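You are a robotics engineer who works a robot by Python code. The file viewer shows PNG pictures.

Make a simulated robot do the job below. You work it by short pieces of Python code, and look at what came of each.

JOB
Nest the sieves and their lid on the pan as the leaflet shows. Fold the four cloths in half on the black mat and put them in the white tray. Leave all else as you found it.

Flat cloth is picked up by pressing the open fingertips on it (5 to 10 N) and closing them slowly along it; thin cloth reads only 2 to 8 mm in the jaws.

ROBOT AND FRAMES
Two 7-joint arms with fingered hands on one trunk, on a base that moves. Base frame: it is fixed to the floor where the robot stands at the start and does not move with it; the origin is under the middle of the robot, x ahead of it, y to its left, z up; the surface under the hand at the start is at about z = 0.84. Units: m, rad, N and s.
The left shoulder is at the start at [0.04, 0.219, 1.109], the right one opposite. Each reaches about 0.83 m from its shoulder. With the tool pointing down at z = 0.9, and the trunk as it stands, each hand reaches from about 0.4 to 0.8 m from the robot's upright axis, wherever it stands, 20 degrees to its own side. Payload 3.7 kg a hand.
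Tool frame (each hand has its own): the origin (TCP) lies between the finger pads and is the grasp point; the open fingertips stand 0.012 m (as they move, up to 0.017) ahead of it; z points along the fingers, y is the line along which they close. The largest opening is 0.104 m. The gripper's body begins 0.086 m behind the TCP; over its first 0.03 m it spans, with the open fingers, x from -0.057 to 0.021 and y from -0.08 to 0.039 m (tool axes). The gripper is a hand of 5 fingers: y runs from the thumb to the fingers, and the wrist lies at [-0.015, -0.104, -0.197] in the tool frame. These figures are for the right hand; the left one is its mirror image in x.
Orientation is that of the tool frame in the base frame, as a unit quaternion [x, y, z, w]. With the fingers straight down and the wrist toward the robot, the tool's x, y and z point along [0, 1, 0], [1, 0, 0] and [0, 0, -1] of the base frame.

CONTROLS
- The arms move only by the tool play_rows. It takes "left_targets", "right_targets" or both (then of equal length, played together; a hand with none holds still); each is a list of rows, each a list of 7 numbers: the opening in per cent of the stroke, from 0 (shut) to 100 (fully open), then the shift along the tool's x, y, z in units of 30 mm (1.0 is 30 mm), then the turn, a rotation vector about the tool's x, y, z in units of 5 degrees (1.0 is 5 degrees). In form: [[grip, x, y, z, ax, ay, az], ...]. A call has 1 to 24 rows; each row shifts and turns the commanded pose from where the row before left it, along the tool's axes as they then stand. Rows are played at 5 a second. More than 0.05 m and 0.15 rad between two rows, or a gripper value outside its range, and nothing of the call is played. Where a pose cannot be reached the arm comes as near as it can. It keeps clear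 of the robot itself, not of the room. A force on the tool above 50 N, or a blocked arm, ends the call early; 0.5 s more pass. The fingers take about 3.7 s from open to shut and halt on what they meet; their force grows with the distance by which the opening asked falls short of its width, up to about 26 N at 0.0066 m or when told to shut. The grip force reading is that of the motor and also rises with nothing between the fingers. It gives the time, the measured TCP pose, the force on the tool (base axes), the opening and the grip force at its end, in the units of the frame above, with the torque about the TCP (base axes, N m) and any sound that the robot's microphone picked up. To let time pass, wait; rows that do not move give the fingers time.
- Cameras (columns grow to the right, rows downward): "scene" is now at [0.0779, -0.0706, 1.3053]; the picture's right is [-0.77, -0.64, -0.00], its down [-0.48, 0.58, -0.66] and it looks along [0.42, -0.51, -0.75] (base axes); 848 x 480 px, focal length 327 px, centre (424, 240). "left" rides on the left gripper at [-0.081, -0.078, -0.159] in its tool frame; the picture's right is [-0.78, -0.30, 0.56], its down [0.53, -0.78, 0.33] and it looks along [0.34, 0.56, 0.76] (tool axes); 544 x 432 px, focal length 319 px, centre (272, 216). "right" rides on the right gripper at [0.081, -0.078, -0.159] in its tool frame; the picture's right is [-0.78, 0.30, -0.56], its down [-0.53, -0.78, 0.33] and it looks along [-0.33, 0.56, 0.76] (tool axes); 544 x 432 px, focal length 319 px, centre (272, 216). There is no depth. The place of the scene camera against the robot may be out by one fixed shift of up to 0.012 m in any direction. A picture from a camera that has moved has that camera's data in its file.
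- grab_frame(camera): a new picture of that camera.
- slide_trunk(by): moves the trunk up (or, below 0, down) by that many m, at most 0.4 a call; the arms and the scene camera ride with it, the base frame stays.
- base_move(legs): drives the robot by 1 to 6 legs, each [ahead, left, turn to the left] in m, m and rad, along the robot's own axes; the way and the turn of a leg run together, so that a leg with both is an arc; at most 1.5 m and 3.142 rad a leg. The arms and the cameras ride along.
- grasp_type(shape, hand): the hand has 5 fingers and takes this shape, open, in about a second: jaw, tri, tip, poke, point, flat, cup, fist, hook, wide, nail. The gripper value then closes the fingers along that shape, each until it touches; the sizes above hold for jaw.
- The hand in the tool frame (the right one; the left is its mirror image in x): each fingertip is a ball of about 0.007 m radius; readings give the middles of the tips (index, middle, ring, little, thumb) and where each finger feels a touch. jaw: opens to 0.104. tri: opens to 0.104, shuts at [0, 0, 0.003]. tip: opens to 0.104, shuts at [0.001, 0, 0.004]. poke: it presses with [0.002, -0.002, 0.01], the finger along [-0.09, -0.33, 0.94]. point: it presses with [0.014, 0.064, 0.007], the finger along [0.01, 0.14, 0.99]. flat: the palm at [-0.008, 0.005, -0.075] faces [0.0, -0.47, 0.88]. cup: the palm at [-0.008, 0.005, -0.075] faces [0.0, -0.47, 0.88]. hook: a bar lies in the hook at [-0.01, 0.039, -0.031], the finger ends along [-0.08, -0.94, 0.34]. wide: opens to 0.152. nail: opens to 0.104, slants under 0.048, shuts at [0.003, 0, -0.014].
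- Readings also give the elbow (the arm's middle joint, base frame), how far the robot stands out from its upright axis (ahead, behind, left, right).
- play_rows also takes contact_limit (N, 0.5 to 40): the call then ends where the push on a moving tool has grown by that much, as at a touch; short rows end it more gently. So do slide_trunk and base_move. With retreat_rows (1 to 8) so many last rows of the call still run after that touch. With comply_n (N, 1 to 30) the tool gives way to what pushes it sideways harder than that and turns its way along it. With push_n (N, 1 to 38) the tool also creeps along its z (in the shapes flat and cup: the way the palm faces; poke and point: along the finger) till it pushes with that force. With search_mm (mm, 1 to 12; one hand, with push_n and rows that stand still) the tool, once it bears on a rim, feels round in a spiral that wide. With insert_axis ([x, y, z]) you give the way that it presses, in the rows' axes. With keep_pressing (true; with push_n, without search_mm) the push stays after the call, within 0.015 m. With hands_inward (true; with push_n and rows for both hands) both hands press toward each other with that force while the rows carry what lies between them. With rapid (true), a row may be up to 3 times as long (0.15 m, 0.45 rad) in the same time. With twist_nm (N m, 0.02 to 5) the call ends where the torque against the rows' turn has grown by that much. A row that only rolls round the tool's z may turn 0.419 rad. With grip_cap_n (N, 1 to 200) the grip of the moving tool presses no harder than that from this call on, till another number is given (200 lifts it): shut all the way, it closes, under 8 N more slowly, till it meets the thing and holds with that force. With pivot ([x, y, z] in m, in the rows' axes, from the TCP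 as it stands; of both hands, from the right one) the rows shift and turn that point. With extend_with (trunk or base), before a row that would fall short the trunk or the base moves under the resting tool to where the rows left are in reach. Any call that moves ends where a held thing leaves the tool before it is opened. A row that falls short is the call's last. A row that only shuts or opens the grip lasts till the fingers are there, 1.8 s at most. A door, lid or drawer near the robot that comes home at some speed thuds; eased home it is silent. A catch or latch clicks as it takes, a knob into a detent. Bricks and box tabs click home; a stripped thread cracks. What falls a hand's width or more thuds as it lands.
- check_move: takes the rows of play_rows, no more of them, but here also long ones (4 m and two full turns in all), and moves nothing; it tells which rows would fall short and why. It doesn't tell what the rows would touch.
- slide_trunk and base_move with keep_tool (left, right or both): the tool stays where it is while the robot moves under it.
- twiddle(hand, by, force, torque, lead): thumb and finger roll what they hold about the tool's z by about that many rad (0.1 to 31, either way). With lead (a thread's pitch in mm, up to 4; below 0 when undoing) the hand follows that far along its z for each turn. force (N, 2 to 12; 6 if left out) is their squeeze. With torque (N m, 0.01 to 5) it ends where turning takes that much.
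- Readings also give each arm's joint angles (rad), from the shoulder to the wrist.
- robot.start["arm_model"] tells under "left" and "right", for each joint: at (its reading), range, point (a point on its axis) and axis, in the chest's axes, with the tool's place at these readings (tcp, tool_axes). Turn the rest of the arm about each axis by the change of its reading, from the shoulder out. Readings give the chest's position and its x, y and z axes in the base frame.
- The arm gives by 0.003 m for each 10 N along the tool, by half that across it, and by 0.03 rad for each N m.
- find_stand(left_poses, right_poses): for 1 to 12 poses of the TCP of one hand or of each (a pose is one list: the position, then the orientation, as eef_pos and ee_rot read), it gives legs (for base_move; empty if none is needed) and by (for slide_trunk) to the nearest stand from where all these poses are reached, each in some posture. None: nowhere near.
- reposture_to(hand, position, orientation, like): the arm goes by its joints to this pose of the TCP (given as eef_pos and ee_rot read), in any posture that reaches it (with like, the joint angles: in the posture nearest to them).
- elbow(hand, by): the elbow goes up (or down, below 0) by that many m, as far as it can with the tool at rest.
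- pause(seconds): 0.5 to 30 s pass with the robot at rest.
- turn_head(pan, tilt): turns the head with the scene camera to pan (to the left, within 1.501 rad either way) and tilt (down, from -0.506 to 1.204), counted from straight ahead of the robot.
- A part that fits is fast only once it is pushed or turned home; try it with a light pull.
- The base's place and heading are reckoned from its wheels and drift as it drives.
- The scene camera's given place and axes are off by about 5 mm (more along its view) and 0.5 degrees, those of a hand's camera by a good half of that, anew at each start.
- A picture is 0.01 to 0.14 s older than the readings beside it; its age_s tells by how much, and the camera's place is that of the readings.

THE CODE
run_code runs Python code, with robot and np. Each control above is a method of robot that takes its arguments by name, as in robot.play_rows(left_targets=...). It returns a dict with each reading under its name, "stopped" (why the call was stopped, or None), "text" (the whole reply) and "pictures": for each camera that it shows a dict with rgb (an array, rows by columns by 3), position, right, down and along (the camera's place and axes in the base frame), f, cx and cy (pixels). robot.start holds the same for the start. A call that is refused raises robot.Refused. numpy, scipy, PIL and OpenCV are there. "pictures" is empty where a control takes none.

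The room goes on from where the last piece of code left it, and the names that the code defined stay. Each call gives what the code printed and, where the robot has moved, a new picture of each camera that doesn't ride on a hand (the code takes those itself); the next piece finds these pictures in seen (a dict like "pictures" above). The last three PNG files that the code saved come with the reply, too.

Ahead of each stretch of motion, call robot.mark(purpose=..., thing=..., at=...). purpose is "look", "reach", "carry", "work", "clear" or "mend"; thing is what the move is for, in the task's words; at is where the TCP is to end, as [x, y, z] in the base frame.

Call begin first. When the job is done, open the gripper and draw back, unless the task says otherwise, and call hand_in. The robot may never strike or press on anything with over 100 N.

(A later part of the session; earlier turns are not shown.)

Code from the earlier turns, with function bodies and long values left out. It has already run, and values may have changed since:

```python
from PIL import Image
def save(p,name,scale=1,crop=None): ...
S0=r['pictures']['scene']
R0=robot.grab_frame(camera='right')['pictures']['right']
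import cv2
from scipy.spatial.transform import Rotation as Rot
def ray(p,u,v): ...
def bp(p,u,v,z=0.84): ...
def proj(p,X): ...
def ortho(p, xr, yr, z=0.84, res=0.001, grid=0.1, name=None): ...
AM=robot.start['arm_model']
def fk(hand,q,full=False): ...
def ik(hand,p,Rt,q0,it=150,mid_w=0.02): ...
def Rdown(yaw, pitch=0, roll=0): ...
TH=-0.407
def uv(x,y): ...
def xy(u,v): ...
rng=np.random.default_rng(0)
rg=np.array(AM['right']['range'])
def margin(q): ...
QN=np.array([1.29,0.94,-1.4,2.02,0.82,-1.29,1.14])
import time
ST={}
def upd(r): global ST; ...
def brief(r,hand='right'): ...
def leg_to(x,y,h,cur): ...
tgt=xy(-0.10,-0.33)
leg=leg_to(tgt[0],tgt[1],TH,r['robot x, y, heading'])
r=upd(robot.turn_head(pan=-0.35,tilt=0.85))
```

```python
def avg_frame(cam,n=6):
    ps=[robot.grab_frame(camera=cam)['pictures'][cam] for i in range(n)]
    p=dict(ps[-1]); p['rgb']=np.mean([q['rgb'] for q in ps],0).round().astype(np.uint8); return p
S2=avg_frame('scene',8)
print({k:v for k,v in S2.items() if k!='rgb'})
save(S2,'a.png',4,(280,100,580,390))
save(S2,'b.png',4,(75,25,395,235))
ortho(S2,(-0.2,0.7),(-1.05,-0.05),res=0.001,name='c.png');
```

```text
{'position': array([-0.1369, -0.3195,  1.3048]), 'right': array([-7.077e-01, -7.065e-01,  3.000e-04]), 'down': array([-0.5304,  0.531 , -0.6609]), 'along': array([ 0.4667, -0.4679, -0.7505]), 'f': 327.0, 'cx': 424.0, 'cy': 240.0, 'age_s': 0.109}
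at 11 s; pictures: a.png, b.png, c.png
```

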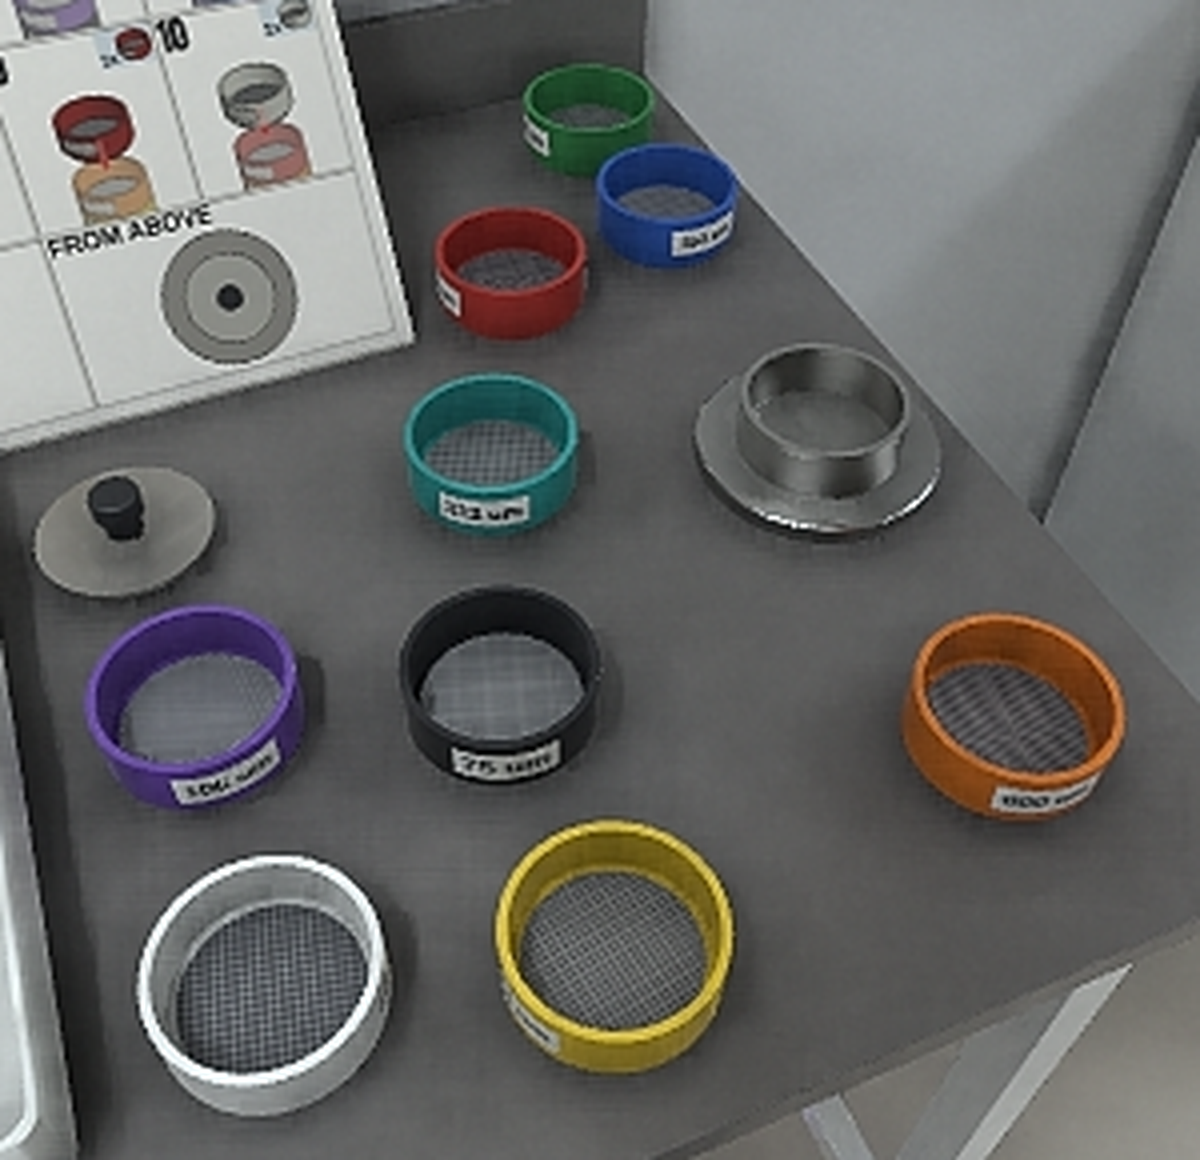

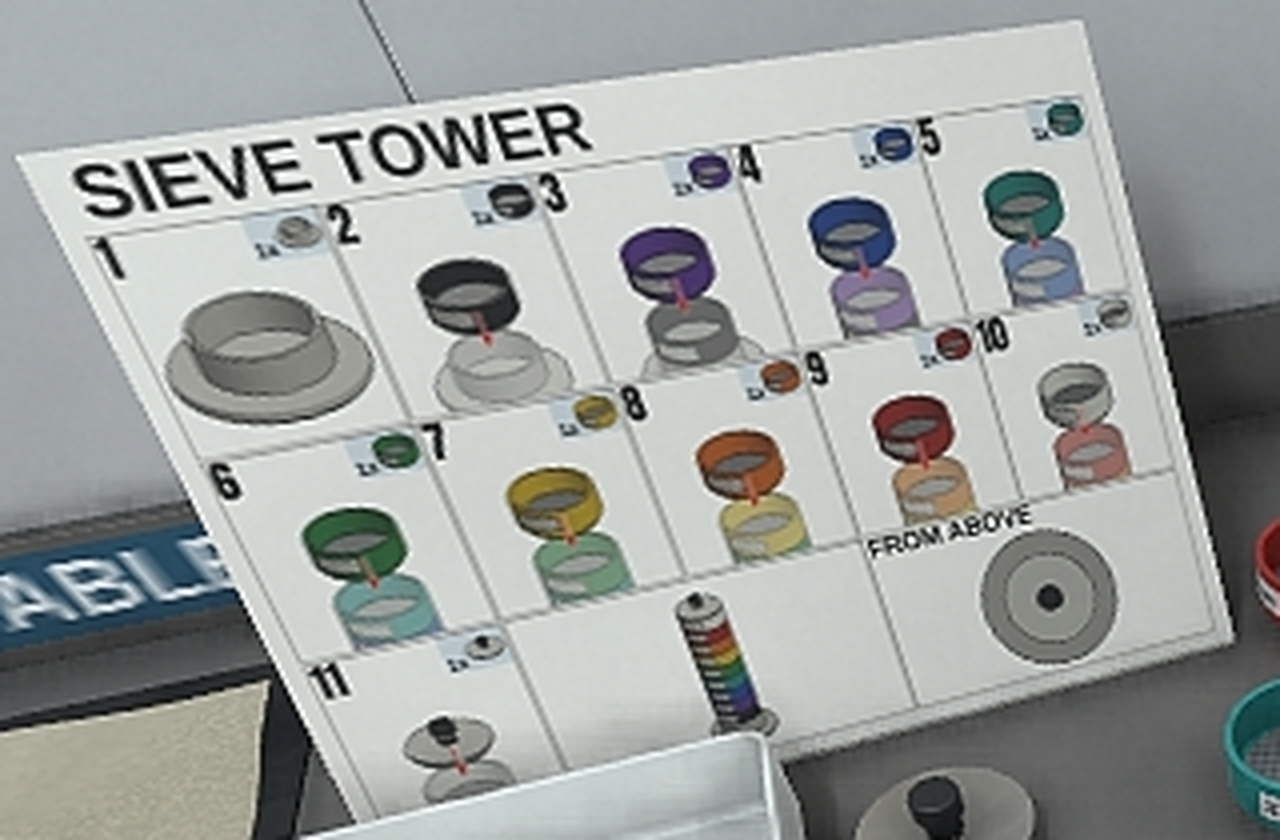

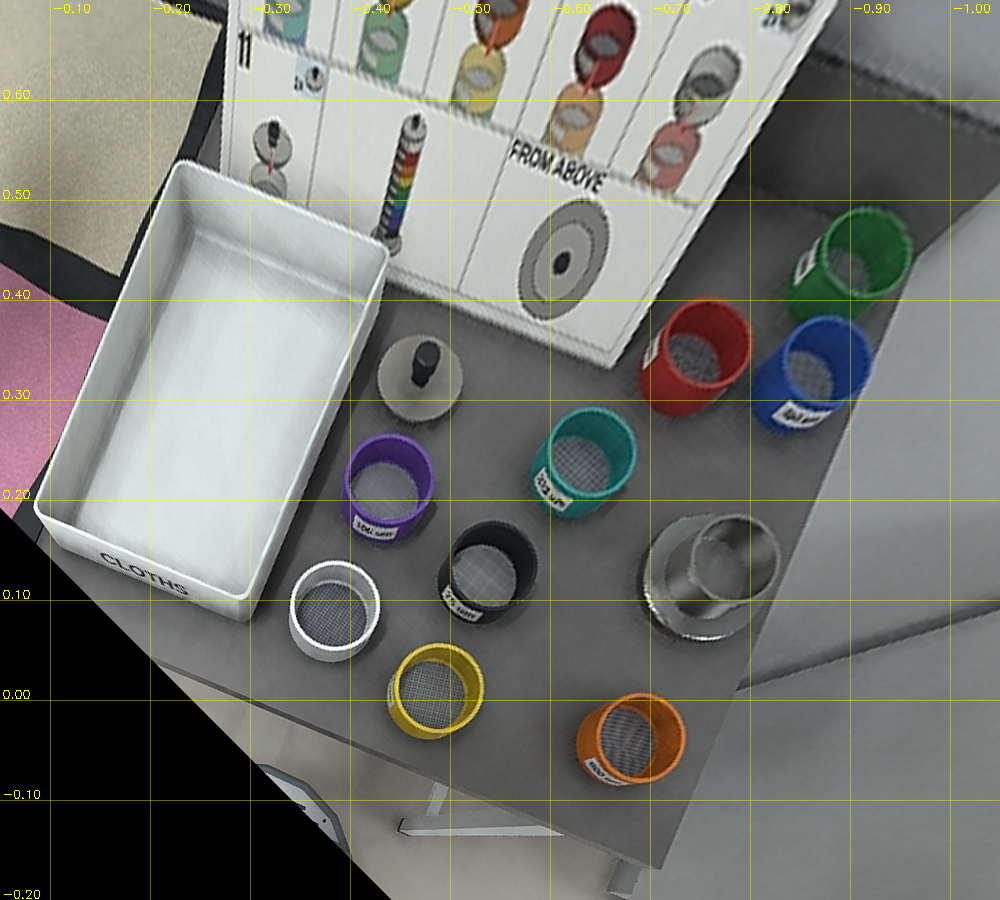

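```python
save(R0,'a.png',6,(0,90,210,260))
save(R0,'b.png',5,(190,210,380,432))
save(S2,'c.png',10,(440,170,540,250))
```

```text
at 11 s; pictures: a.png, b.png, c.png
```

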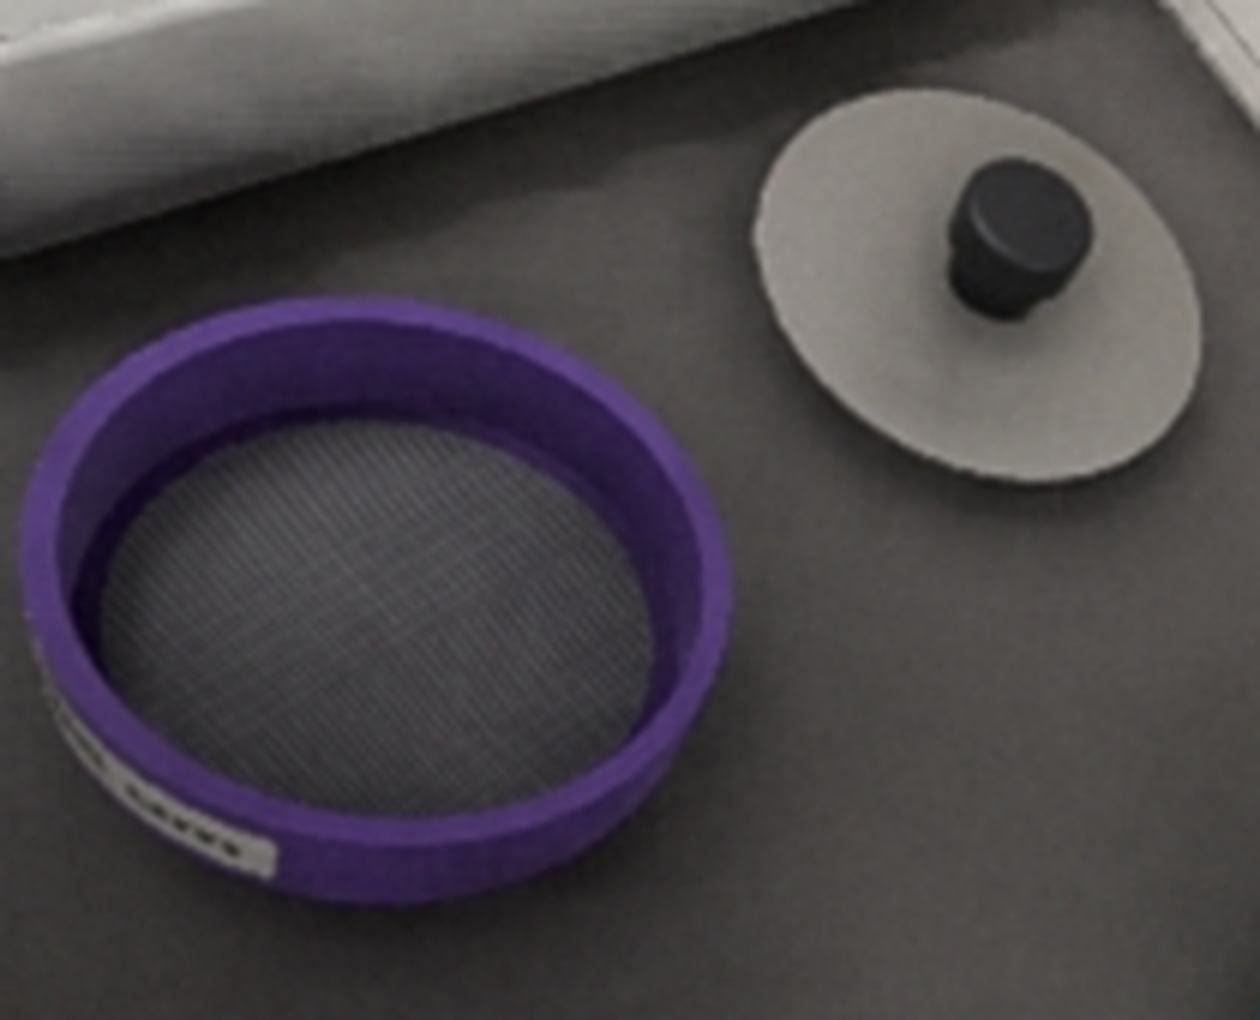

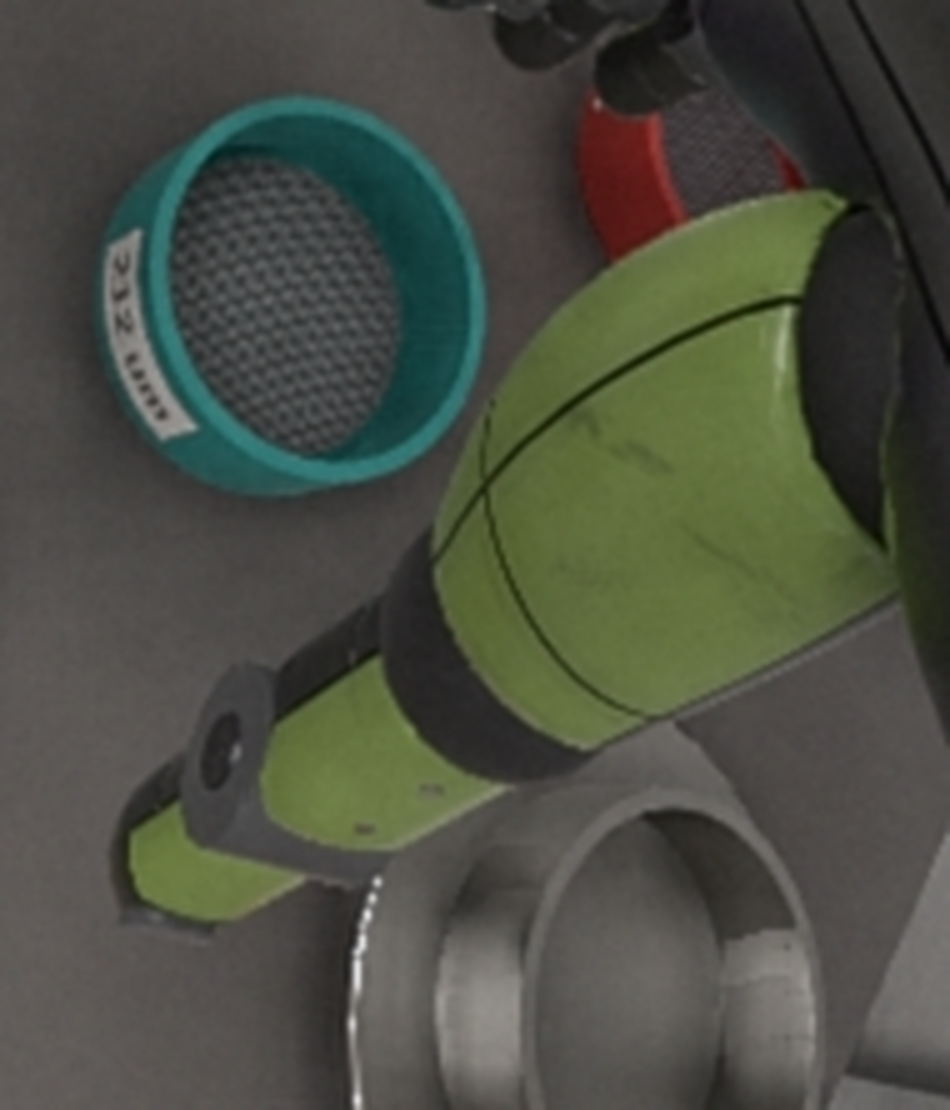

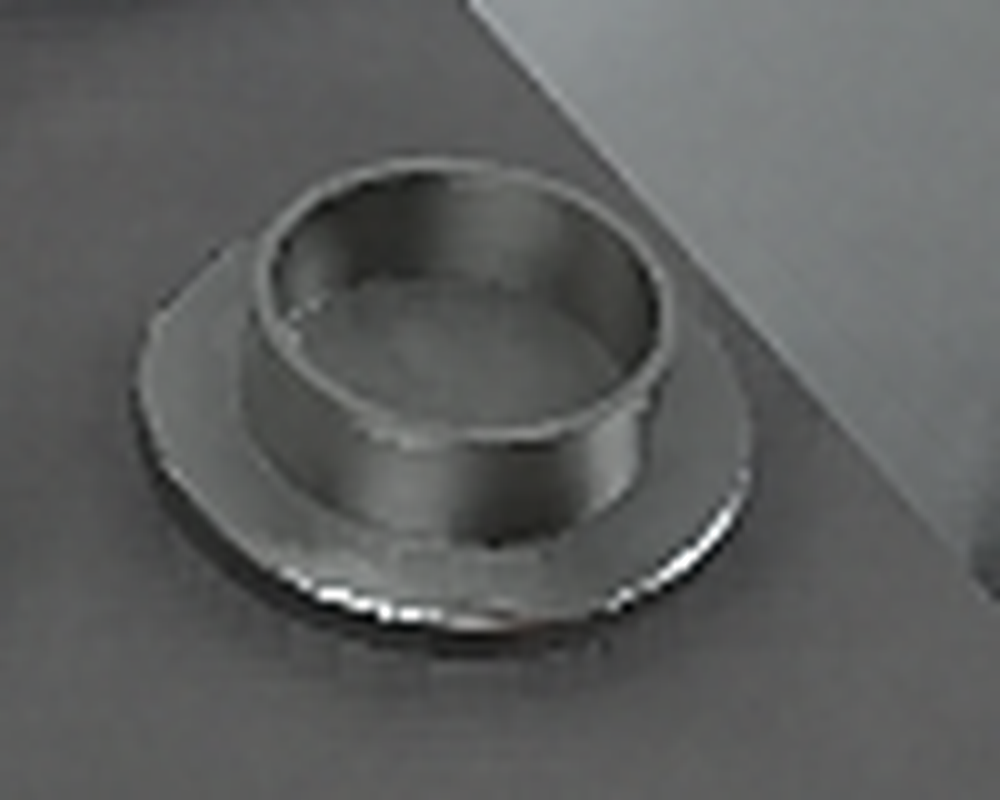

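```python
from scipy.ndimage import map_coordinates, gaussian_filter
from scipy.optimize import minimize, least_squares
def circ(c,r,ang,R=None):
    P=np.stack([r*np.cos(ang),r*np.sin(ang),0*ang],-1)
    if R is not None: P=P@R.T
    return P+np.asarray(c)
def prep(p,sig):
    key='g%.2f'%sig
    if key not in p or p.get(key+'id')!=id(p['rgb']):
        im=np.sqrt(p['rgb'].astype(float)/255+0.01)*255
        p[key]=([gaussian_filter(im[...,k],sig,order=(0,1)) for k in range(3)],[gaussian_filter(im[...,k],sig,order=(1,0)) for k in range(3)]); p[key+'id']=id(p['rgb'])
    return p[key]
def edge_score(p,P,P2,sig,mask=None):
    gx,gy=prep(p,sig); a=proj(p,P); t=proj(p,P2)-a; t/=np.linalg.norm(t,axis=1)[:,None]+1e-12
    co=[a[:,1]-0.5+PIX,a[:,0]-0.5+PIX]; s=0
    for k in range(3):
        s=s+(map_coordinates(gx[k],co,order=1)*t[:,1]-map_coordinates(gy[k],co,order=1)*t[:,0])**2
    s=s**0.35
    if mask is not None: s=s*(1-map_coordinates(mask,co,order=1,cval=1))
    return s
PIX=0.0   # pixel centres at +0.5
ANG=np.linspace(0,2*np.pi,180,endpoint=False)
def cscore(p,c,r,sig,ang=ANG,R=None,mask=None):
    return edge_score(p,circ(c,r,ang,R),circ(c,r,ang+0.01,R),sig,mask).sum()/180
def near_arc(p,c,w=1.2):
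    d=np.array(p['position'])[:2]-np.array(c)[:2]; a=np.arctan2(d[1],d[0]); return a+np.linspace(-w,w,int(180*w/np.pi))
def draw(p,curves,name,scale=4,crop=None,pad=15):
    pts=[proj(p,c) for c in curves]
    if crop is None:
        A=np.concatenate(pts); H,W=p['rgb'].shape[:2]
        crop=(max(0,int(A[:,0].min()-pad)),max(0,int(A[:,1].min()-pad)),min(W,int(A[:,0].max()+pad)),min(H,int(A[:,1].max()+pad)))
    im=Image.fromarray(p['rgb']).crop(crop); im=np.array(im.resize((int(im.width*scale),int(im.height*scale)),Image.BICUBIC))
    cols=[(255,255,0),(0,255,255),(255,0,255),(0,255,0),(255,80,80)]
    for i,a in enumerate(pts):
        for u,v in a[::2]:
            cv2.circle(im,(int((u-crop[0])*scale),int((v-crop[1])*scale)),1,cols[i%5],-1)
    if name: Image.fromarray(im).save(name)
    return im
def nm(f,x0,step,it=400):
    x0=np.array(x0,float); sim=np.vstack([x0]+[x0+np.eye(len(x0))[i]*np.broadcast_to(step,x0.shape)[i] for i in range(len(x0))])
    return minimize(f,x0,method='Nelder-Mead',options=dict(initial_simplex=sim,xatol=2e-5,fatol=1e-4,maxfev=it*len(x0))).x
def init_from(p,pix,z):
    P=np.array([bp(p,u,v,z) for u,v in pix])[:,:2]
    A=np.c_[2*P,np.ones(len(P))]; s=np.linalg.lstsq(A,(P**2).sum(1),rcond=None)[0]
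    return s[:2],np.sqrt(s[2]+s[:2]@s[:2])
z=0.875
c,r0=init_from(R0,[(20/6,90+540/6),(360/6,90+295/6),(733/6,90+590/6),(400/6,90+846/6)],z); print(c,r0)
x=np.r_[c,r0,r0-0.004]
for sig in (1.2,0.7):
    x=nm(lambda x:-(cscore(R0,[x[0],x[1],z],x[2],sig)+cscore(R0,[x[0],x[1],z],x[3],sig)),x,0.0005)
print('purple R0',x); xp=x
for zb in np.arange(0.838,0.855,0.001): print(round(zb,3),round(cscore(R0,[x[0],x[1],zb],x[2],0.7,near_arc(R0,x,1.0)),2),end=' | ')
draw(R0,[circ([x[0],x[1],z],x[2],ANG),circ([x[0],x[1],z],x[3],ANG),circ([x[0],x[1],0.845],x[2],ANG)],'a.png',6)
c=bp(S0,510,255,z)[:2]; x=np.r_[c,xp[2:]]
for sig in (1.5,0.7):
    x=nm(lambda x:-(cscore(S0,[x[0],x[1],z],x[2],sig)+cscore(S0,[x[0],x[1],z],x[3],sig)),x,0.001)
print('\npurple S0',x)
draw(S0,[circ([x[0],x[1],z],x[2],ANG),circ([x[0],x[1],z],x[3],ANG),circ([x[0],x[1],0.845],x[2],ANG)],'b.png',10)
print(R0['position'],S0['position'])
```

```text
[ 0.19977378 -0.43209172] 0.040800717371482415
purple R0 [ 0.19954691 -0.43197103  0.04065327  0.03690274]
0.838 0.77 | 0.839 0.8 | 0.84 0.87 | 0.841 0.97 | 0.842 1.1 | 0.843 1.26 | 0.844 1.49 | 0.845 1.79 | 0.846 2.16 | 0.847 2.52 | 0.848 2.79 | 0.849 2.94 | 0.85 2.99 | 0.851 2.89 | 0.852 2.61 | 0.853 2.26 | 0.854 1.8 | 0.855 1.28 | 
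purple S0 [ 0.18951499 -0.43000265  0.03901534  0.03901691]
[ 0.081  -0.4885  1.157 ] [ 0.0779 -0.0706  1.3053]
at 11 s; pictures: a.png, b.png
```

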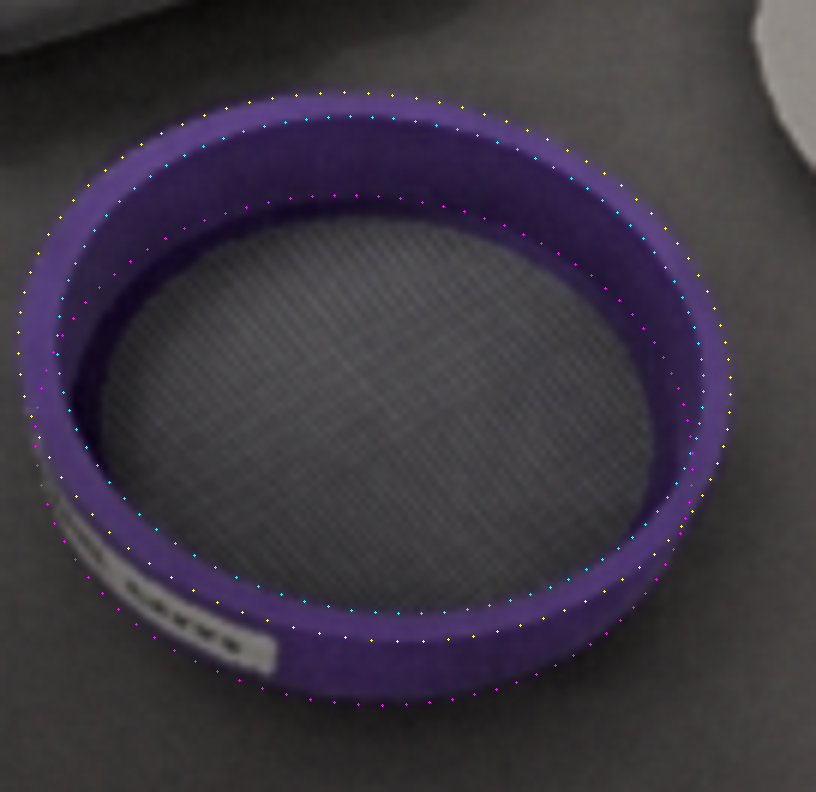

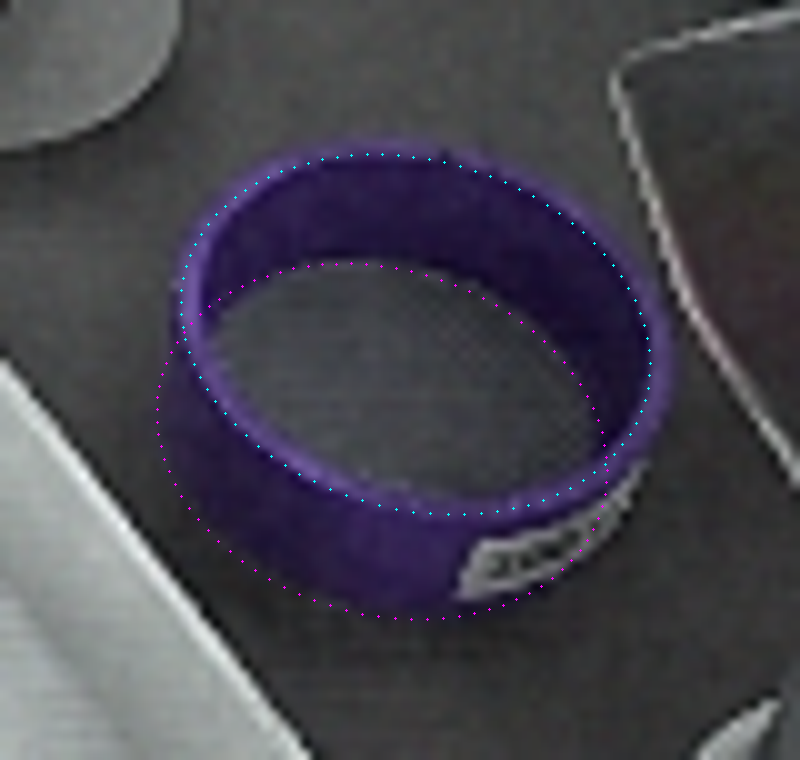

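```python
RO,RI,HB=0.040,0.0363,0.027
def far_arc(p,c,w=1.2): return near_arc(p,c,w)+np.pi
def sv_score(p,c,sig,mask=None,ro=None,ri=None,hb=None,full=True):
    ro=ro or RO; ri=ri or RI; hb=hb or HB
    c=np.asarray(c,float)
    s=cscore(p,c,ro,sig,far_arc(p,c,1.6),mask=mask)+cscore(p,c,ri,sig,near_arc(p,c,1.0),mask=mask)
    if full: s+=cscore(p,c-[0,0,hb],ro,sig,near_arc(p,c,1.3),mask=mask)+0.5*cscore(p,c,ri,sig,far_arc(p,c,1.6),mask=mask)
    return s
def sv_curves(p,c):
    c=np.asarray(c,float); return [circ(c,RO,ANG),circ(c,RI,ANG),circ(c-[0,0,HB],RO,near_arc(p,c,1.4))]
# shape from teal and purple in R0
for nme,c0 in (('teal',bp(R0,190+320/5,210+290/5,0.878)),('purple',bp(R0,63,186,0.878))):
    x=np.r_[c0[:2],0.040,0.0363,0.027]
    for sig in (2,1.2,0.7):
        if sig==2: x[:2]=nm(lambda y:-sv_score(R0,[y[0],y[1],0.878],sig),x[:2],0.002)
        else: x=nm(lambda x:-sv_score(R0,[x[0],x[1],0.878],sig,None,x[2],x[3],x[4]),x,0.0005)
    print(nme,x.round(4))
pix={'black':(405,264),'purple':(328,273),'blue':(447,146),'teal':(403,208),'green':(427,126),'yellow':(434,332),'orange':(535,273),'red':(408,162),'white':(346,342)}
SV={}; cur=[]
for k,(u,v) in pix.items():
    x=bp(S2,u,v,0.878)[:2]
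    for sig in (1.2,0.7): x=nm(lambda y:-sv_score(S2,[y[0],y[1],0.878],sig),x,0.002)
    x3=nm(lambda y:-sv_score(S2,y,0.7),np.r_[x,0.878],0.002)
    SV[k]=np.r_[x,0.878]; cur+=sv_curves(S2,SV[k])
    print(k,x.round(4),'free z',x3.round(4))
draw(S2,cur,'a.png',4);
```

```text
teal [ 0.2229 -0.6147  0.0406  0.0368  0.0226]
purple [ 0.1984 -0.4327  0.0403  0.0366  0.0251]
black [ 0.1101 -0.5232] free z [ 0.105  -0.5191  0.888 ]
purple [ 0.1868 -0.4298] free z [ 0.1799 -0.4278  0.887 ]
blue [ 0.3003 -0.8323] free z [ 0.3003 -0.8323  0.878 ]
teal [ 0.215  -0.6168] free z [ 0.2228 -0.6236  0.8672]
green [ 0.3996 -0.8682] free z [ 0.4228 -0.8895  0.8597]
yellow [-0.0029 -0.4743] free z [-0.0011 -0.4757  0.8724]
orange [-0.0465 -0.6604] free z [-0.0485 -0.6521  0.8878]
red [ 0.3125 -0.721 ] free z [ 0.3048 -0.7149  0.8843]
white [ 0.074  -0.3777] free z [ 0.0737 -0.3776  0.8788]
at 11 s; pictures: a.png
```

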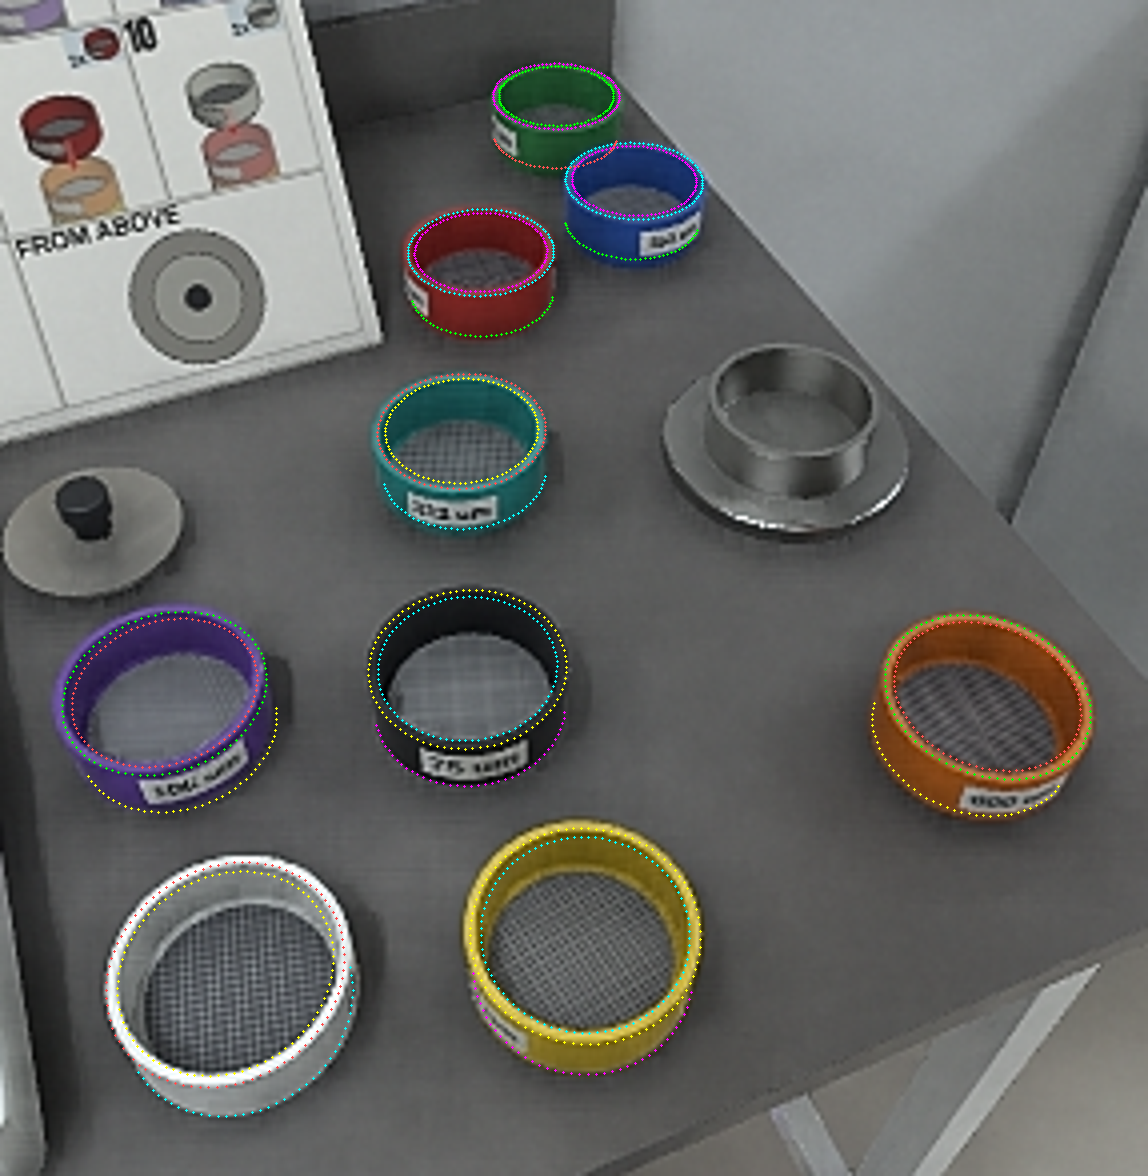

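```python
x=bp(S2,486.5,200,0.88)[:2]
for sig in (1.0,0.6): x=nm(lambda y:-(cscore(S2,[y[0],y[1],0.88],RO+0.001,sig)+cscore(S2,[y[0],y[1],0.88],RI,sig)),x,0.001)
PAN=np.r_[x,0.88]; print('pan',PAN, 'foot', bp(S2,484.5,211,0.848))
LID=bp(S2,311.5,233,0.85); print('lid',LID)
def chest(r): return np.array(r['chest position']),np.array(r['chest axes']).T
def Rz(a): return Rot.from_euler('z',a).as_matrix()
H0=-0.434; B0=np.array([-0.2194,-0.2496,0])
def rf(P): return Rz(-H0)@(np.asarray(P)-B0)
allp=dict(SV,pan=PAN,lid=LID)
for k,v in allp.items(): print(k,rf(v).round(3))
for nme,(u,v,z) in {'leaf BR':(383,186,0.84),'leaf TR':(347,31,1.05),'tray NR':(300,385,0.89),'tray FR':(268,210,0.89),'tab NR':(612,314,0.838),'back R bot':(441,119,0.838),'leg':(497,428,0)}.items(): print(nme,rf(bp(S2,u,v,z)).round(3))
# leaflet top corners by triangulation of S0 (approx. drift) and S2
def tri(obs):
    A=np.zeros((3,3)); b=np.zeros(3)
    for p,u,v in obs:
        o,d=ray(p,u,v); d=d/np.linalg.norm(d); M=np.eye(3)-np.outer(d,d); A+=M; b+=M@o
    return np.linalg.solve(A,b)
print('leaf TR',rf(tri([(S0,485,25),(R0,515,61)])), 'TL',rf(tri([(S0,265,63),(S2,80,64)])))
```

```text
pan [ 0.11405092 -0.74492821  0.88      ] foot [ 0.11585553 -0.74584313  0.848     ]
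lid [ 0.30868204 -0.46536904  0.85      ]
black [ 0.414 -0.11   0.878]
purple [0.444 0.007 0.878]
blue [ 0.717 -0.31   0.878]
teal [ 0.548 -0.15   0.878]
green [ 0.822 -0.301  0.878]
yellow [ 0.291 -0.113  0.878]
orange [ 0.33  -0.3    0.878]
red [ 0.681 -0.204  0.878]
white [0.32  0.007 0.878]
pan [ 0.511 -0.309  0.88 ]
lid [0.57  0.026 0.85 ]
leaf BR [ 0.669 -0.14   0.84 ]
leaf TR [ 0.998 -0.163  1.05 ]
tray NR [0.279 0.068 0.89 ]
tray FR [0.615 0.089 0.89 ]
tab NR [ 0.24  -0.397  0.838]
back R bot [ 0.9   -0.373  0.838]
leg [ 0.264 -0.362  0.   ]
leaf TR [ 0.79659691 -0.12673372  1.10602253] TL [0.77984624 0.27865785 1.10892104]
at 11 s; pictures: none, as the robot has not moved
```

```python
def unwrap(p,c,h0=0):
    az=np.radians(np.arange(0,360,0.5))+h0; zs=np.linspace(0.0,-0.03,40)
    A,Z=np.meshgrid(az,zs); P=np.stack([c[0]+RO*np.cos(A),c[1]+RO*np.sin(A),c[2]+Z],-1)
    q=proj(p,P).astype(np.float32)-0.5
    im=cv2.remap(p['rgb'],q[...,0],q[...,1],cv2.INTER_CUBIC)
    d=np.array(p['position'])-P; vis=(d[...,0]*np.cos(A)+d[...,1]*np.sin(A))>0
    im[~vis]=0
    return im
rows=[]
for k in SV:
    im=np.ascontiguousarray(cv2.resize(unwrap(S2,SV[k],H0),None,fx=2,fy=2))
    for a in range(0,360,30): cv2.putText(im,'|%d'%a,(a*4-2,78),0,0.4,(255,255,0),1)
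    cv2.putText(im,k,(5,20),0,0.6,(255,255,255),1); rows.append(im)
Image.fromarray(np.vstack(rows)[:,:1200]).save('a.png')
```

```text
at 11 s; pictures: a.png
```

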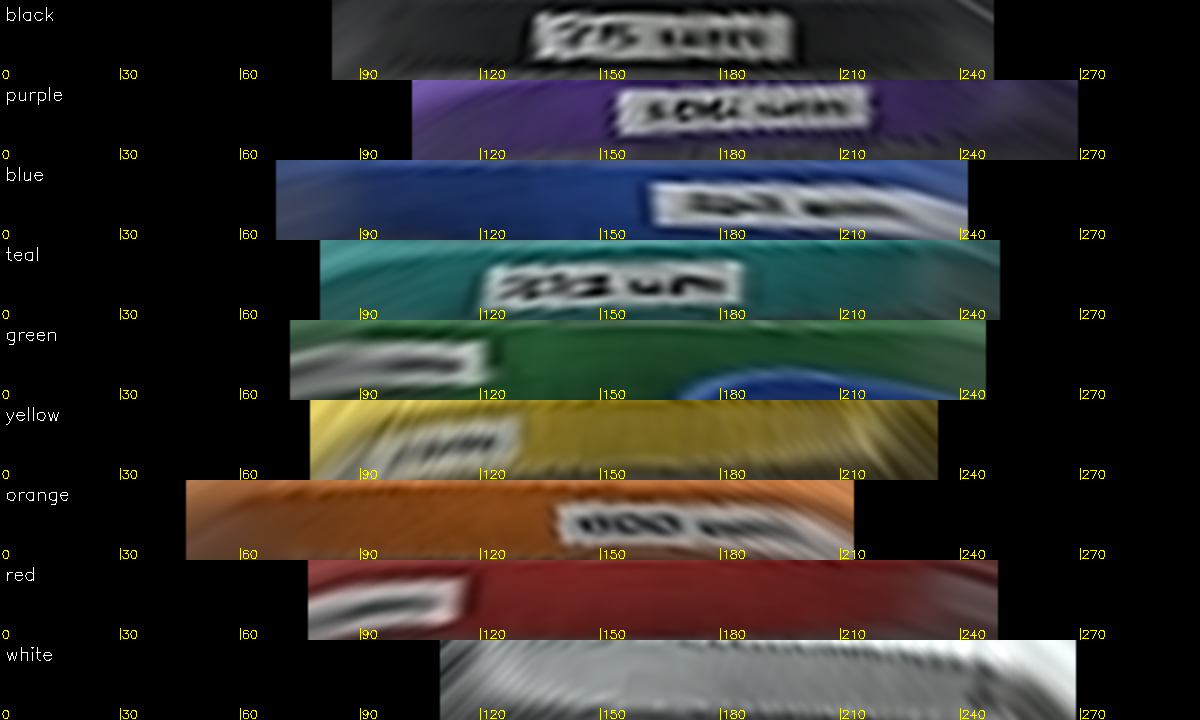

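```python
LAB=dict(black=166,purple=186,blue=195,teal=154,green=89,yellow=98,orange=172,red=84,white=97)
order=['black','purple','blue','teal','green','yellow','orange','red','white']
stand={'black':(0,0,.08),'purple':(0,0,.08),'blue':(.11,0,.08),'teal':(.11,0,.08),'green':(.11,0,.08),'yellow':(0.0,.15,.08),'orange':(0.0,.15,.08),'red':(0.0,.15,.08),'white':(0.0,.15,.08)}
yaws=np.arange(-50,61,10)
print('        ',' '.join('%4d'%y for y in yaws))
for i,k in enumerate(order):
    s=np.array(stand[k])+[0,0,1.108]
    for nme,P in ((k,rf(SV[k])-[0,0,0.008]),('  place',rf(PAN)+[0,0,0.027*(i+1)+0.03])):
        out=[]
        for y in yaws:
            q,ep,er=ik('right',P-s,Rdown(np.radians(y)),QN,it=60)
            out.append('%4.2f'%margin(q) if ep<0.002 and er<0.02 else '  . ')
        print('%-8s'%nme,' '.join(out),(P-s).round(2))
```

```text
-50  -40  -30  -20  -10    0   10   20   30   40   50   60
black    0.19 0.21 0.24 0.29 0.32 0.30 0.30 0.31 0.34 0.38 0.43 0.49 [ 0.41 -0.11 -0.32]
  place  0.37 0.46 0.56 0.58 0.58 0.61 0.65 0.70 0.77 0.84 0.93 0.87 [ 0.51 -0.31 -0.25]
purple   0.23 0.25 0.28 0.32 0.38 0.45 0.55 0.57 0.58 0.60 0.64 0.69 [ 0.44  0.01 -0.32]
  place  0.36 0.44 0.53 0.56 0.57 0.60 0.64 0.69 0.76 0.83 0.92 0.82 [ 0.51 -0.31 -0.22]
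blue     0.55 0.64 0.75 0.86 0.97 1.07 1.14 1.16 1.13 1.04 0.92 0.79 [ 0.61 -0.31 -0.32]
  place  0.20 0.17 0.15 0.15 0.16 0.18 0.23 0.28 0.34 0.41 0.48 0.56 [ 0.4  -0.31 -0.2 ]
teal     0.21 0.24 0.29 0.38 0.36 0.35 0.36 0.38 0.41 0.46 0.52 0.59 [ 0.44 -0.15 -0.32]
  place  0.21 0.17 0.15 0.15 0.16 0.19 0.23 0.28 0.34 0.41 0.49 0.56 [ 0.4  -0.31 -0.17]
green    0.34 0.54 0.64 0.68 0.68 0.63 0.53 0.32   .    .    .    .  [ 0.71 -0.3  -0.32]
  place  0.19 0.19 0.17 0.16 0.18 0.20 0.24 0.30 0.36 0.43 0.50 0.57 [ 0.4  -0.31 -0.14]
yellow     .    .    .    .    .    .    .    .  0.03 0.08 0.14 0.20 [ 0.29 -0.26 -0.32]
  place  0.40 0.48 0.57 0.66 0.73 0.78 0.79 0.76 0.70 0.62 0.52 0.41 [ 0.51 -0.46 -0.12]
orange   0.24 0.24 0.26 0.29 0.34 0.39 0.45 0.52 0.59 0.67 0.61 0.57 [ 0.33 -0.45 -0.32]
  place  0.36 0.44 0.52 0.60 0.67 0.71 0.72 0.69 0.64 0.56 0.46 0.36 [ 0.51 -0.46 -0.09]
red      0.74 0.82 0.87 0.89 0.87 0.82 0.73 0.59 0.34   .    .    .  [ 0.68 -0.35 -0.32]
  place  0.33 0.40 0.48 0.55 0.61 0.64 0.65 0.63 0.58 0.50 0.41 0.31 [ 0.51 -0.46 -0.06]
white    0.06 0.06 0.07 0.03   .    .    .    .  0.02 0.06 0.10 0.16 [ 0.32 -0.14 -0.32]
  place  0.30 0.37 0.43 0.50 0.55 0.58 0.59 0.57 0.52 0.45 0.36 0.26 [ 0.51 -0.46 -0.04]
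at 11 s; pictures: none, as the robot has not moved
```

```python
def pose(hand,r=None):
    r=r or ST; return np.array(r[hand+'_eef_pos']),Rot.from_quat(r[hand+'_ee_rot']).as_matrix()
def quat(R): return Rot.from_matrix(R).as_quat().tolist()
def L(v): return [round(float(a),5) for a in v]
def Rd(deg,pitch=0,roll=0): return Rdown(H0+np.radians(deg),np.radians(pitch),np.radians(roll))
P=SV['black']+[0,0,0.10]
robot.mark(purpose='reach',thing='black sieve',at=L(P))
r=upd(robot.slide_trunk(by=0.08)); brief(r)
r=upd(robot.grasp_type(shape='tri',hand='right')); print(r['right_fingertips'])
cp,cR=chest(r)
q,ep,er=ik('right',cR.T@(P-cp),cR.T@Rd(20),np.array([1.2,0.9,-1.3,2.0,0.9,-1.2,0.8])); print(q.round(2),ep,er,fk('right',q,True)[2][3])
try:
    r=upd(robot.reposture_to(hand='right',position=L(P),orientation=quat(Rd(20)),like=L(q))); print(r['text'])
except robot.Refused as e: print('refused',e)
```

```text
t 12.2 stop None | pos [-0.3135, -0.8324, 1.0794] F [0.0, -0.4, 0.1] T [0.06, 0.02, 0.03] open 0.1038 ff 0.0
[[0.008, 0.0582, 0.003], [-0.0096, 0.059, 0.0035], [-0.0242, -0.0074, -0.0532], [-0.0365, -0.0092, -0.0564], [0.0002, -0.059, 0.0023]]
[ 1.42  0.87 -1.46  2.3   0.93 -1.33  1.12] 3.040470972244059e-16 7.190581753259964e-16 [ 0.25675704 -0.44661965 -0.02831803]
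refused it found no way there; nothing moved
at 13 s; pictures: scene
```

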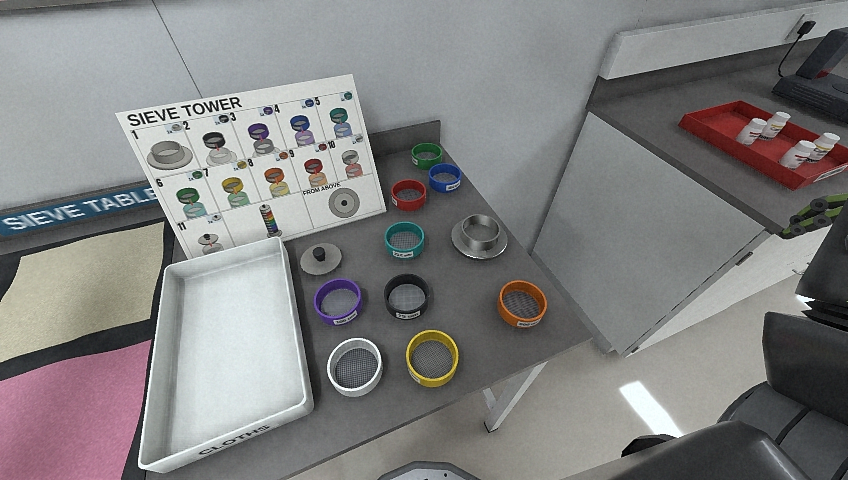

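```python
qs=np.array(ST['right_joint angles']); qg=q.copy()
def fkb(hand,Q):
    m=AM[hand]; n=len(Q); R=np.tile(np.eye(3),(n,1,1)); t=np.zeros((n,3)); pts=[]
    for i in range(7):
        a=np.array(m['axis'][i]); a=a/np.linalg.norm(a); p=np.array(m['point'][i])
        pts.append(R@p+t)
        Ri=Rot.from_rotvec(np.outer(Q[:,i]-m['at'][i],a)).as_matrix()
        t=np.einsum('nij,nj->ni',R,p-Ri@p)+t; R=R@Ri
    return R@np.array(m['tcp'])+t,R@np.array(m['tool_axes']).T,np.stack(pts,1)
def seg(qa,qb,n=21):
    Q=qa+np.linspace(0,1,n)[:,None]*(qb-qa); X,R,pts=fkb('right',Q)
    d=X[-1]-X[0]; s=np.clip((X-X[0])@d/(d@d+1e-9),0,1); dev=np.linalg.norm(X-X[0]-s[:,None]*d,axis=1).max()
    sink=min(X[0,2],X[-1,2])-X[:,2].min(); ln=np.linalg.norm(np.diff(X,axis=0),axis=1).sum()
    return dev,sink,ln,X,R,pts
dev,sink,ln,X,R,pts=seg(qs,qg); print(dev,sink,ln); print(X[::2].round(2))
def clear_cost(X,R,pts):
    # chest frame; table top at z=-0.35, edge x=0.22, right edge y=-0.40; leaflet x>0.62,y>-0.2; body
    c=0
    for P,rad in ((X,0.10),(pts[:,3],0.09),(pts[:,5],0.10),((pts[:,3]+pts[:,5])/2,0.09)):
        dz=P[:,2]+0.30; dx=0.22-P[:,0]; dy=-0.40-P[:,1]
        c+=np.maximum(0,rad-np.maximum.reduce([dz,dx,dy])).sum()
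        c+=np.maximum(0,P[:,0]-0.62).sum()
    for P in (X,pts[:,5],(X+pts[:,5])/2):
        c+=np.maximum(0,0.14-np.maximum.reduce([P[:,0]-0.13,-P[:,1]-0.28,P[:,2]-0.35])).sum()
    return c
def cost(qm):
    c=10*np.maximum(0,0.15-np.minimum(qm-rg[:,0],rg[:,1]-qm)).sum()
    for a,b in ((qs,qm),(qm,qg)):
        dev,sink,ln,X,R,pts=seg(a,b,13)
        c+=20*max(0,dev-0.14)+30*max(0,sink-0.02)+ln+0.05*np.abs(b-a).max()+3*clear_cost(X,R,pts)+0.15*np.arccos(np.clip(-R[:,2,2],-1,1)).mean()
    return c
res=[]
t0=time.time()
for k in range(14):
    x0=(qs+qg)/2+rng.normal(0,0.7,7); x0=np.clip(x0,rg[:,0]+.2,rg[:,1]-.2)
    o=minimize(cost,x0,method='Powell',options=dict(maxfev=900)); res.append((o.fun,o.x))
res.sort(key=lambda a:a[0]); print(time.time()-t0)
for f,x in res[:6]:
    print(round(f,2),x.round(2),fk('right',x)[0].round(2),np.round(seg(qs,x)[:3],2),np.round(seg(x,qg)[:3],2))
```

```text
0.6905397638091076 0.0 2.050135200525201
[[ 0.16 -0.57 -0.11]
 [-0.01 -0.61 -0.08]
 [-0.16 -0.58  0.02]
 [-0.24 -0.5   0.17]
 [-0.22 -0.37  0.32]
 [-0.1  -0.22  0.43]
 [ 0.08 -0.1   0.44]
 [ 0.26 -0.01  0.35]
 [ 0.39  0.01  0.18]
 [ 0.45 -0.03 -0.03]
 [ 0.41 -0.11 -0.21]]
6.719862699508667
3.57 [-1.    0.81  0.56  1.84  1.11  1.85  2.81] [ 0.11 -0.54 -0.03] [0.14 0.02 0.47] [0.18 0.   0.94]
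3.6 [-1.    0.82  0.55  1.73  1.07  1.85  2.83] [ 0.12 -0.55 -0.04] [0.14 0.02 0.47] [0.18 0.   0.95]
3.76 [-1.    0.33  1.08  1.98  2.15  0.45  1.61] [ 0.1  -0.73 -0.11] [0.14 0.02 0.5 ] [0.19 0.   1.19]
3.84 [-1.    0.83  0.66  1.77  1.7   1.85  1.27] [ 0.11 -0.64 -0.03] [0.14 0.02 0.47] [0.2  0.   1.06]
3.84 [-1.    0.92  0.55  1.72  1.53  1.86  2.85] [ 0.11 -0.63 -0.04] [0.14 0.02 0.47] [0.2  0.   1.03]
3.9 [-1.    0.61  0.58  1.91  1.49  1.53  2.17] [ 0.11 -0.61 -0.07] [0.14 0.02 0.47] [0.18 0.   1.06]
at 13 s; pictures: none, as the robot has not moved
```

```python
from scipy.optimize import differential_evolution
def batch_cost(QM,qs,qg,nmid):
    # QM: (N,nmid*7)
    N=len(QM); W=np.concatenate([np.tile(qs,(N,1,1)),QM.reshape(N,nmid,7),np.tile(qg,(N,1,1))],1)
    n=11; s=np.linspace(0,1,n)[None,None,:,None]
    Q=W[:,:-1,None]+s*(W[:,1:,None]-W[:,:-1,None])
    X,R,pts=fkb('right',Q.reshape(-1,7)); X=X.reshape(N,nmid+1,n,3); R=R.reshape(N,nmid+1,n,3,3); pts=pts.reshape(N,nmid+1,n,7,3)
    d=X[:,:,-1:]-X[:,:,:1]; t=np.clip(((X-X[:,:,:1])*d).sum(-1)/((d*d).sum(-1)+1e-9),0,1)
    dev=np.linalg.norm(X-X[:,:,:1]-t[...,None]*d,axis=-1).max(-1)
    sink=np.minimum(X[:,:,0,2],X[:,:,-1,2])-X[...,2].min(-1); ln=np.linalg.norm(np.diff(X,axis=2),axis=-1).sum(-1)
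    c=(20*np.maximum(0,dev-0.16)+30*np.maximum(0,sink-0.03)+ln+0.06*np.abs(np.diff(W,axis=1)).max(-1)+0.1*np.arccos(np.clip(-R[...,2,2],-1,1)).mean(-1)).sum(1)
    E=pts[...,3,:]; Wr=pts[...,5,:]; cc=0
    for P,rad in ((X,0.085),(E,0.09),(Wr,0.10),((E+Wr)/2,0.09)):
        cc=cc+np.maximum(0,rad-np.maximum.reduce([P[...,2]+0.30,0.22-P[...,0],-0.40-P[...,1]]))+np.maximum(0,P[...,0]-0.62)
    for P,rad in ((X,0.14),(Wr,0.14),((X+Wr)/2,0.14),(E,0.0)):
        cc=cc+np.maximum(0,rad-np.maximum.reduce([P[...,0]-0.13,-P[...,1]-0.28,P[...,2]-0.35]))
    return c+3*cc.sum((1,2))
def cem(qs,qg,nmid,seed,it=120,N=250):
    g=np.random.default_rng(seed); lo=np.tile(rg[:,0]+0.15,nmid); hi=np.tile(rg[:,1]-0.15,nmid)
    mu=np.concatenate([qs+(qg-qs)*(i+1)/(nmid+1) for i in range(nmid)])+g.normal(0,0.4,nmid*7); C=np.eye(nmid*7)*0.5
    for k in range(it):
        S=np.clip(g.multivariate_normal(mu,C,N),lo,hi); f=batch_cost(S,qs,qg,nmid); e=S[np.argsort(f)[:40]]
        D=e-mu; C=0.7*C+0.3*(D.T@D/len(e))+1e-7*np.eye(len(mu)); mu=e.mean(0)
    return batch_cost(mu[None],qs,qg,nmid)[0],mu.reshape(nmid,7)
t0=time.time(); RES={}
for nmid in (1,2):
    res=sorted([cem(qs,qg,nmid,s,it=80) for s in range(5)],key=lambda a:a[0]); RES[nmid]=res
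    for f,W in res[:3]:
        print(nmid,round(f,2)); A=[qs]+list(W)+[qg]
        for a,b in zip(A[:-1],A[1:]):
            x,R=fk('right',b); print('   ',b.round(2),x.round(2),'z',R[:,2].round(2),np.round(seg(a,b)[:3],2))
print(time.time()-t0)
```

```text
1 2.72
    [-1.    0.82  0.52  1.81  0.94  1.86  2.69] [ 0.12 -0.5  -0.04] z [-0.36  0.37  0.86] [0.16 0.02 0.51]
    [ 1.42  0.87 -1.46  2.3   0.93 -1.33  1.12] [ 0.41 -0.11 -0.21] z [ 0.  0. -1.] [0.17 0.   0.89]
1 2.73
    [-1.    0.82  0.53  1.81  0.95  1.86  2.69] [ 0.12 -0.5  -0.04] z [-0.36  0.37  0.86] [0.16 0.02 0.51]
    [ 1.42  0.87 -1.46  2.3   0.93 -1.33  1.12] [ 0.41 -0.11 -0.21] z [ 0.  0. -1.] [0.17 0.   0.89]
1 2.73
    [-1.    0.82  0.52  1.81  0.94  1.86  2.69] [ 0.12 -0.5  -0.04] z [-0.36  0.37  0.86] [0.16 0.02 0.51]
    [ 1.42  0.87 -1.46  2.3   0.93 -1.33  1.12] [ 0.41 -0.11 -0.21] z [ 0.  0. -1.] [0.17 0.   0.88]
2 1.79
    [0.99 0.15 0.37 1.55 0.73 1.85 2.26] [ 0.25 -0.44  0.06] z [-0.97  0.24 -0.05] [0.14 0.   0.4 ]
    [-0.3   1.44 -0.22  2.16  0.66  0.58  0.98] [ 0.38 -0.18 -0.14] z [ 0.29  0.88 -0.38] [0.15 0.   0.58]
    [ 1.42  0.87 -1.46  2.3   0.93 -1.33  1.12] [ 0.41 -0.11 -0.21] z [ 0.  0. -1.] [0.03 0.   0.19]
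2 1.8
    [1.   0.14 0.5  1.6  0.79 1.86 2.25] [ 0.23 -0.46  0.03] z [-0.95  0.28 -0.11] [0.11 0.   0.34]
    [-0.34  1.48 -0.27  2.04  0.75  0.98  0.97] [ 0.37 -0.22 -0.11] z [ 0.29  0.95 -0.15] [0.15 0.   0.54]
    [ 1.42  0.87 -1.46  2.3   0.93 -1.33  1.12] [ 0.41 -0.11 -0.21] z [ 0.  0. -1.] [0.04 0.01 0.25]
2 1.8
    [ 2.69 -0.25  1.71  2.33  1.34 -0.14  2.16] [ 0.11 -0.6   0.03] z [-0.26 -0.45 -0.85] [0.02 0.   0.16]
    [-0.61  0.93  1.78  1.25  2.71 -1.86 -1.13] [ 0.13 -0.57  0.04] z [ 0.79  0.52 -0.32] [0.08 0.   0.23]
    [ 1.42  0.87 -1.46  2.3   0.93 -1.33  1.12] [ 0.41 -0.11 -0.21] z [ 0.  0. -1.] [0.1  0.   0.66]
10.219156980514526
at 13 s; pictures: none, as the robot has not moved
```

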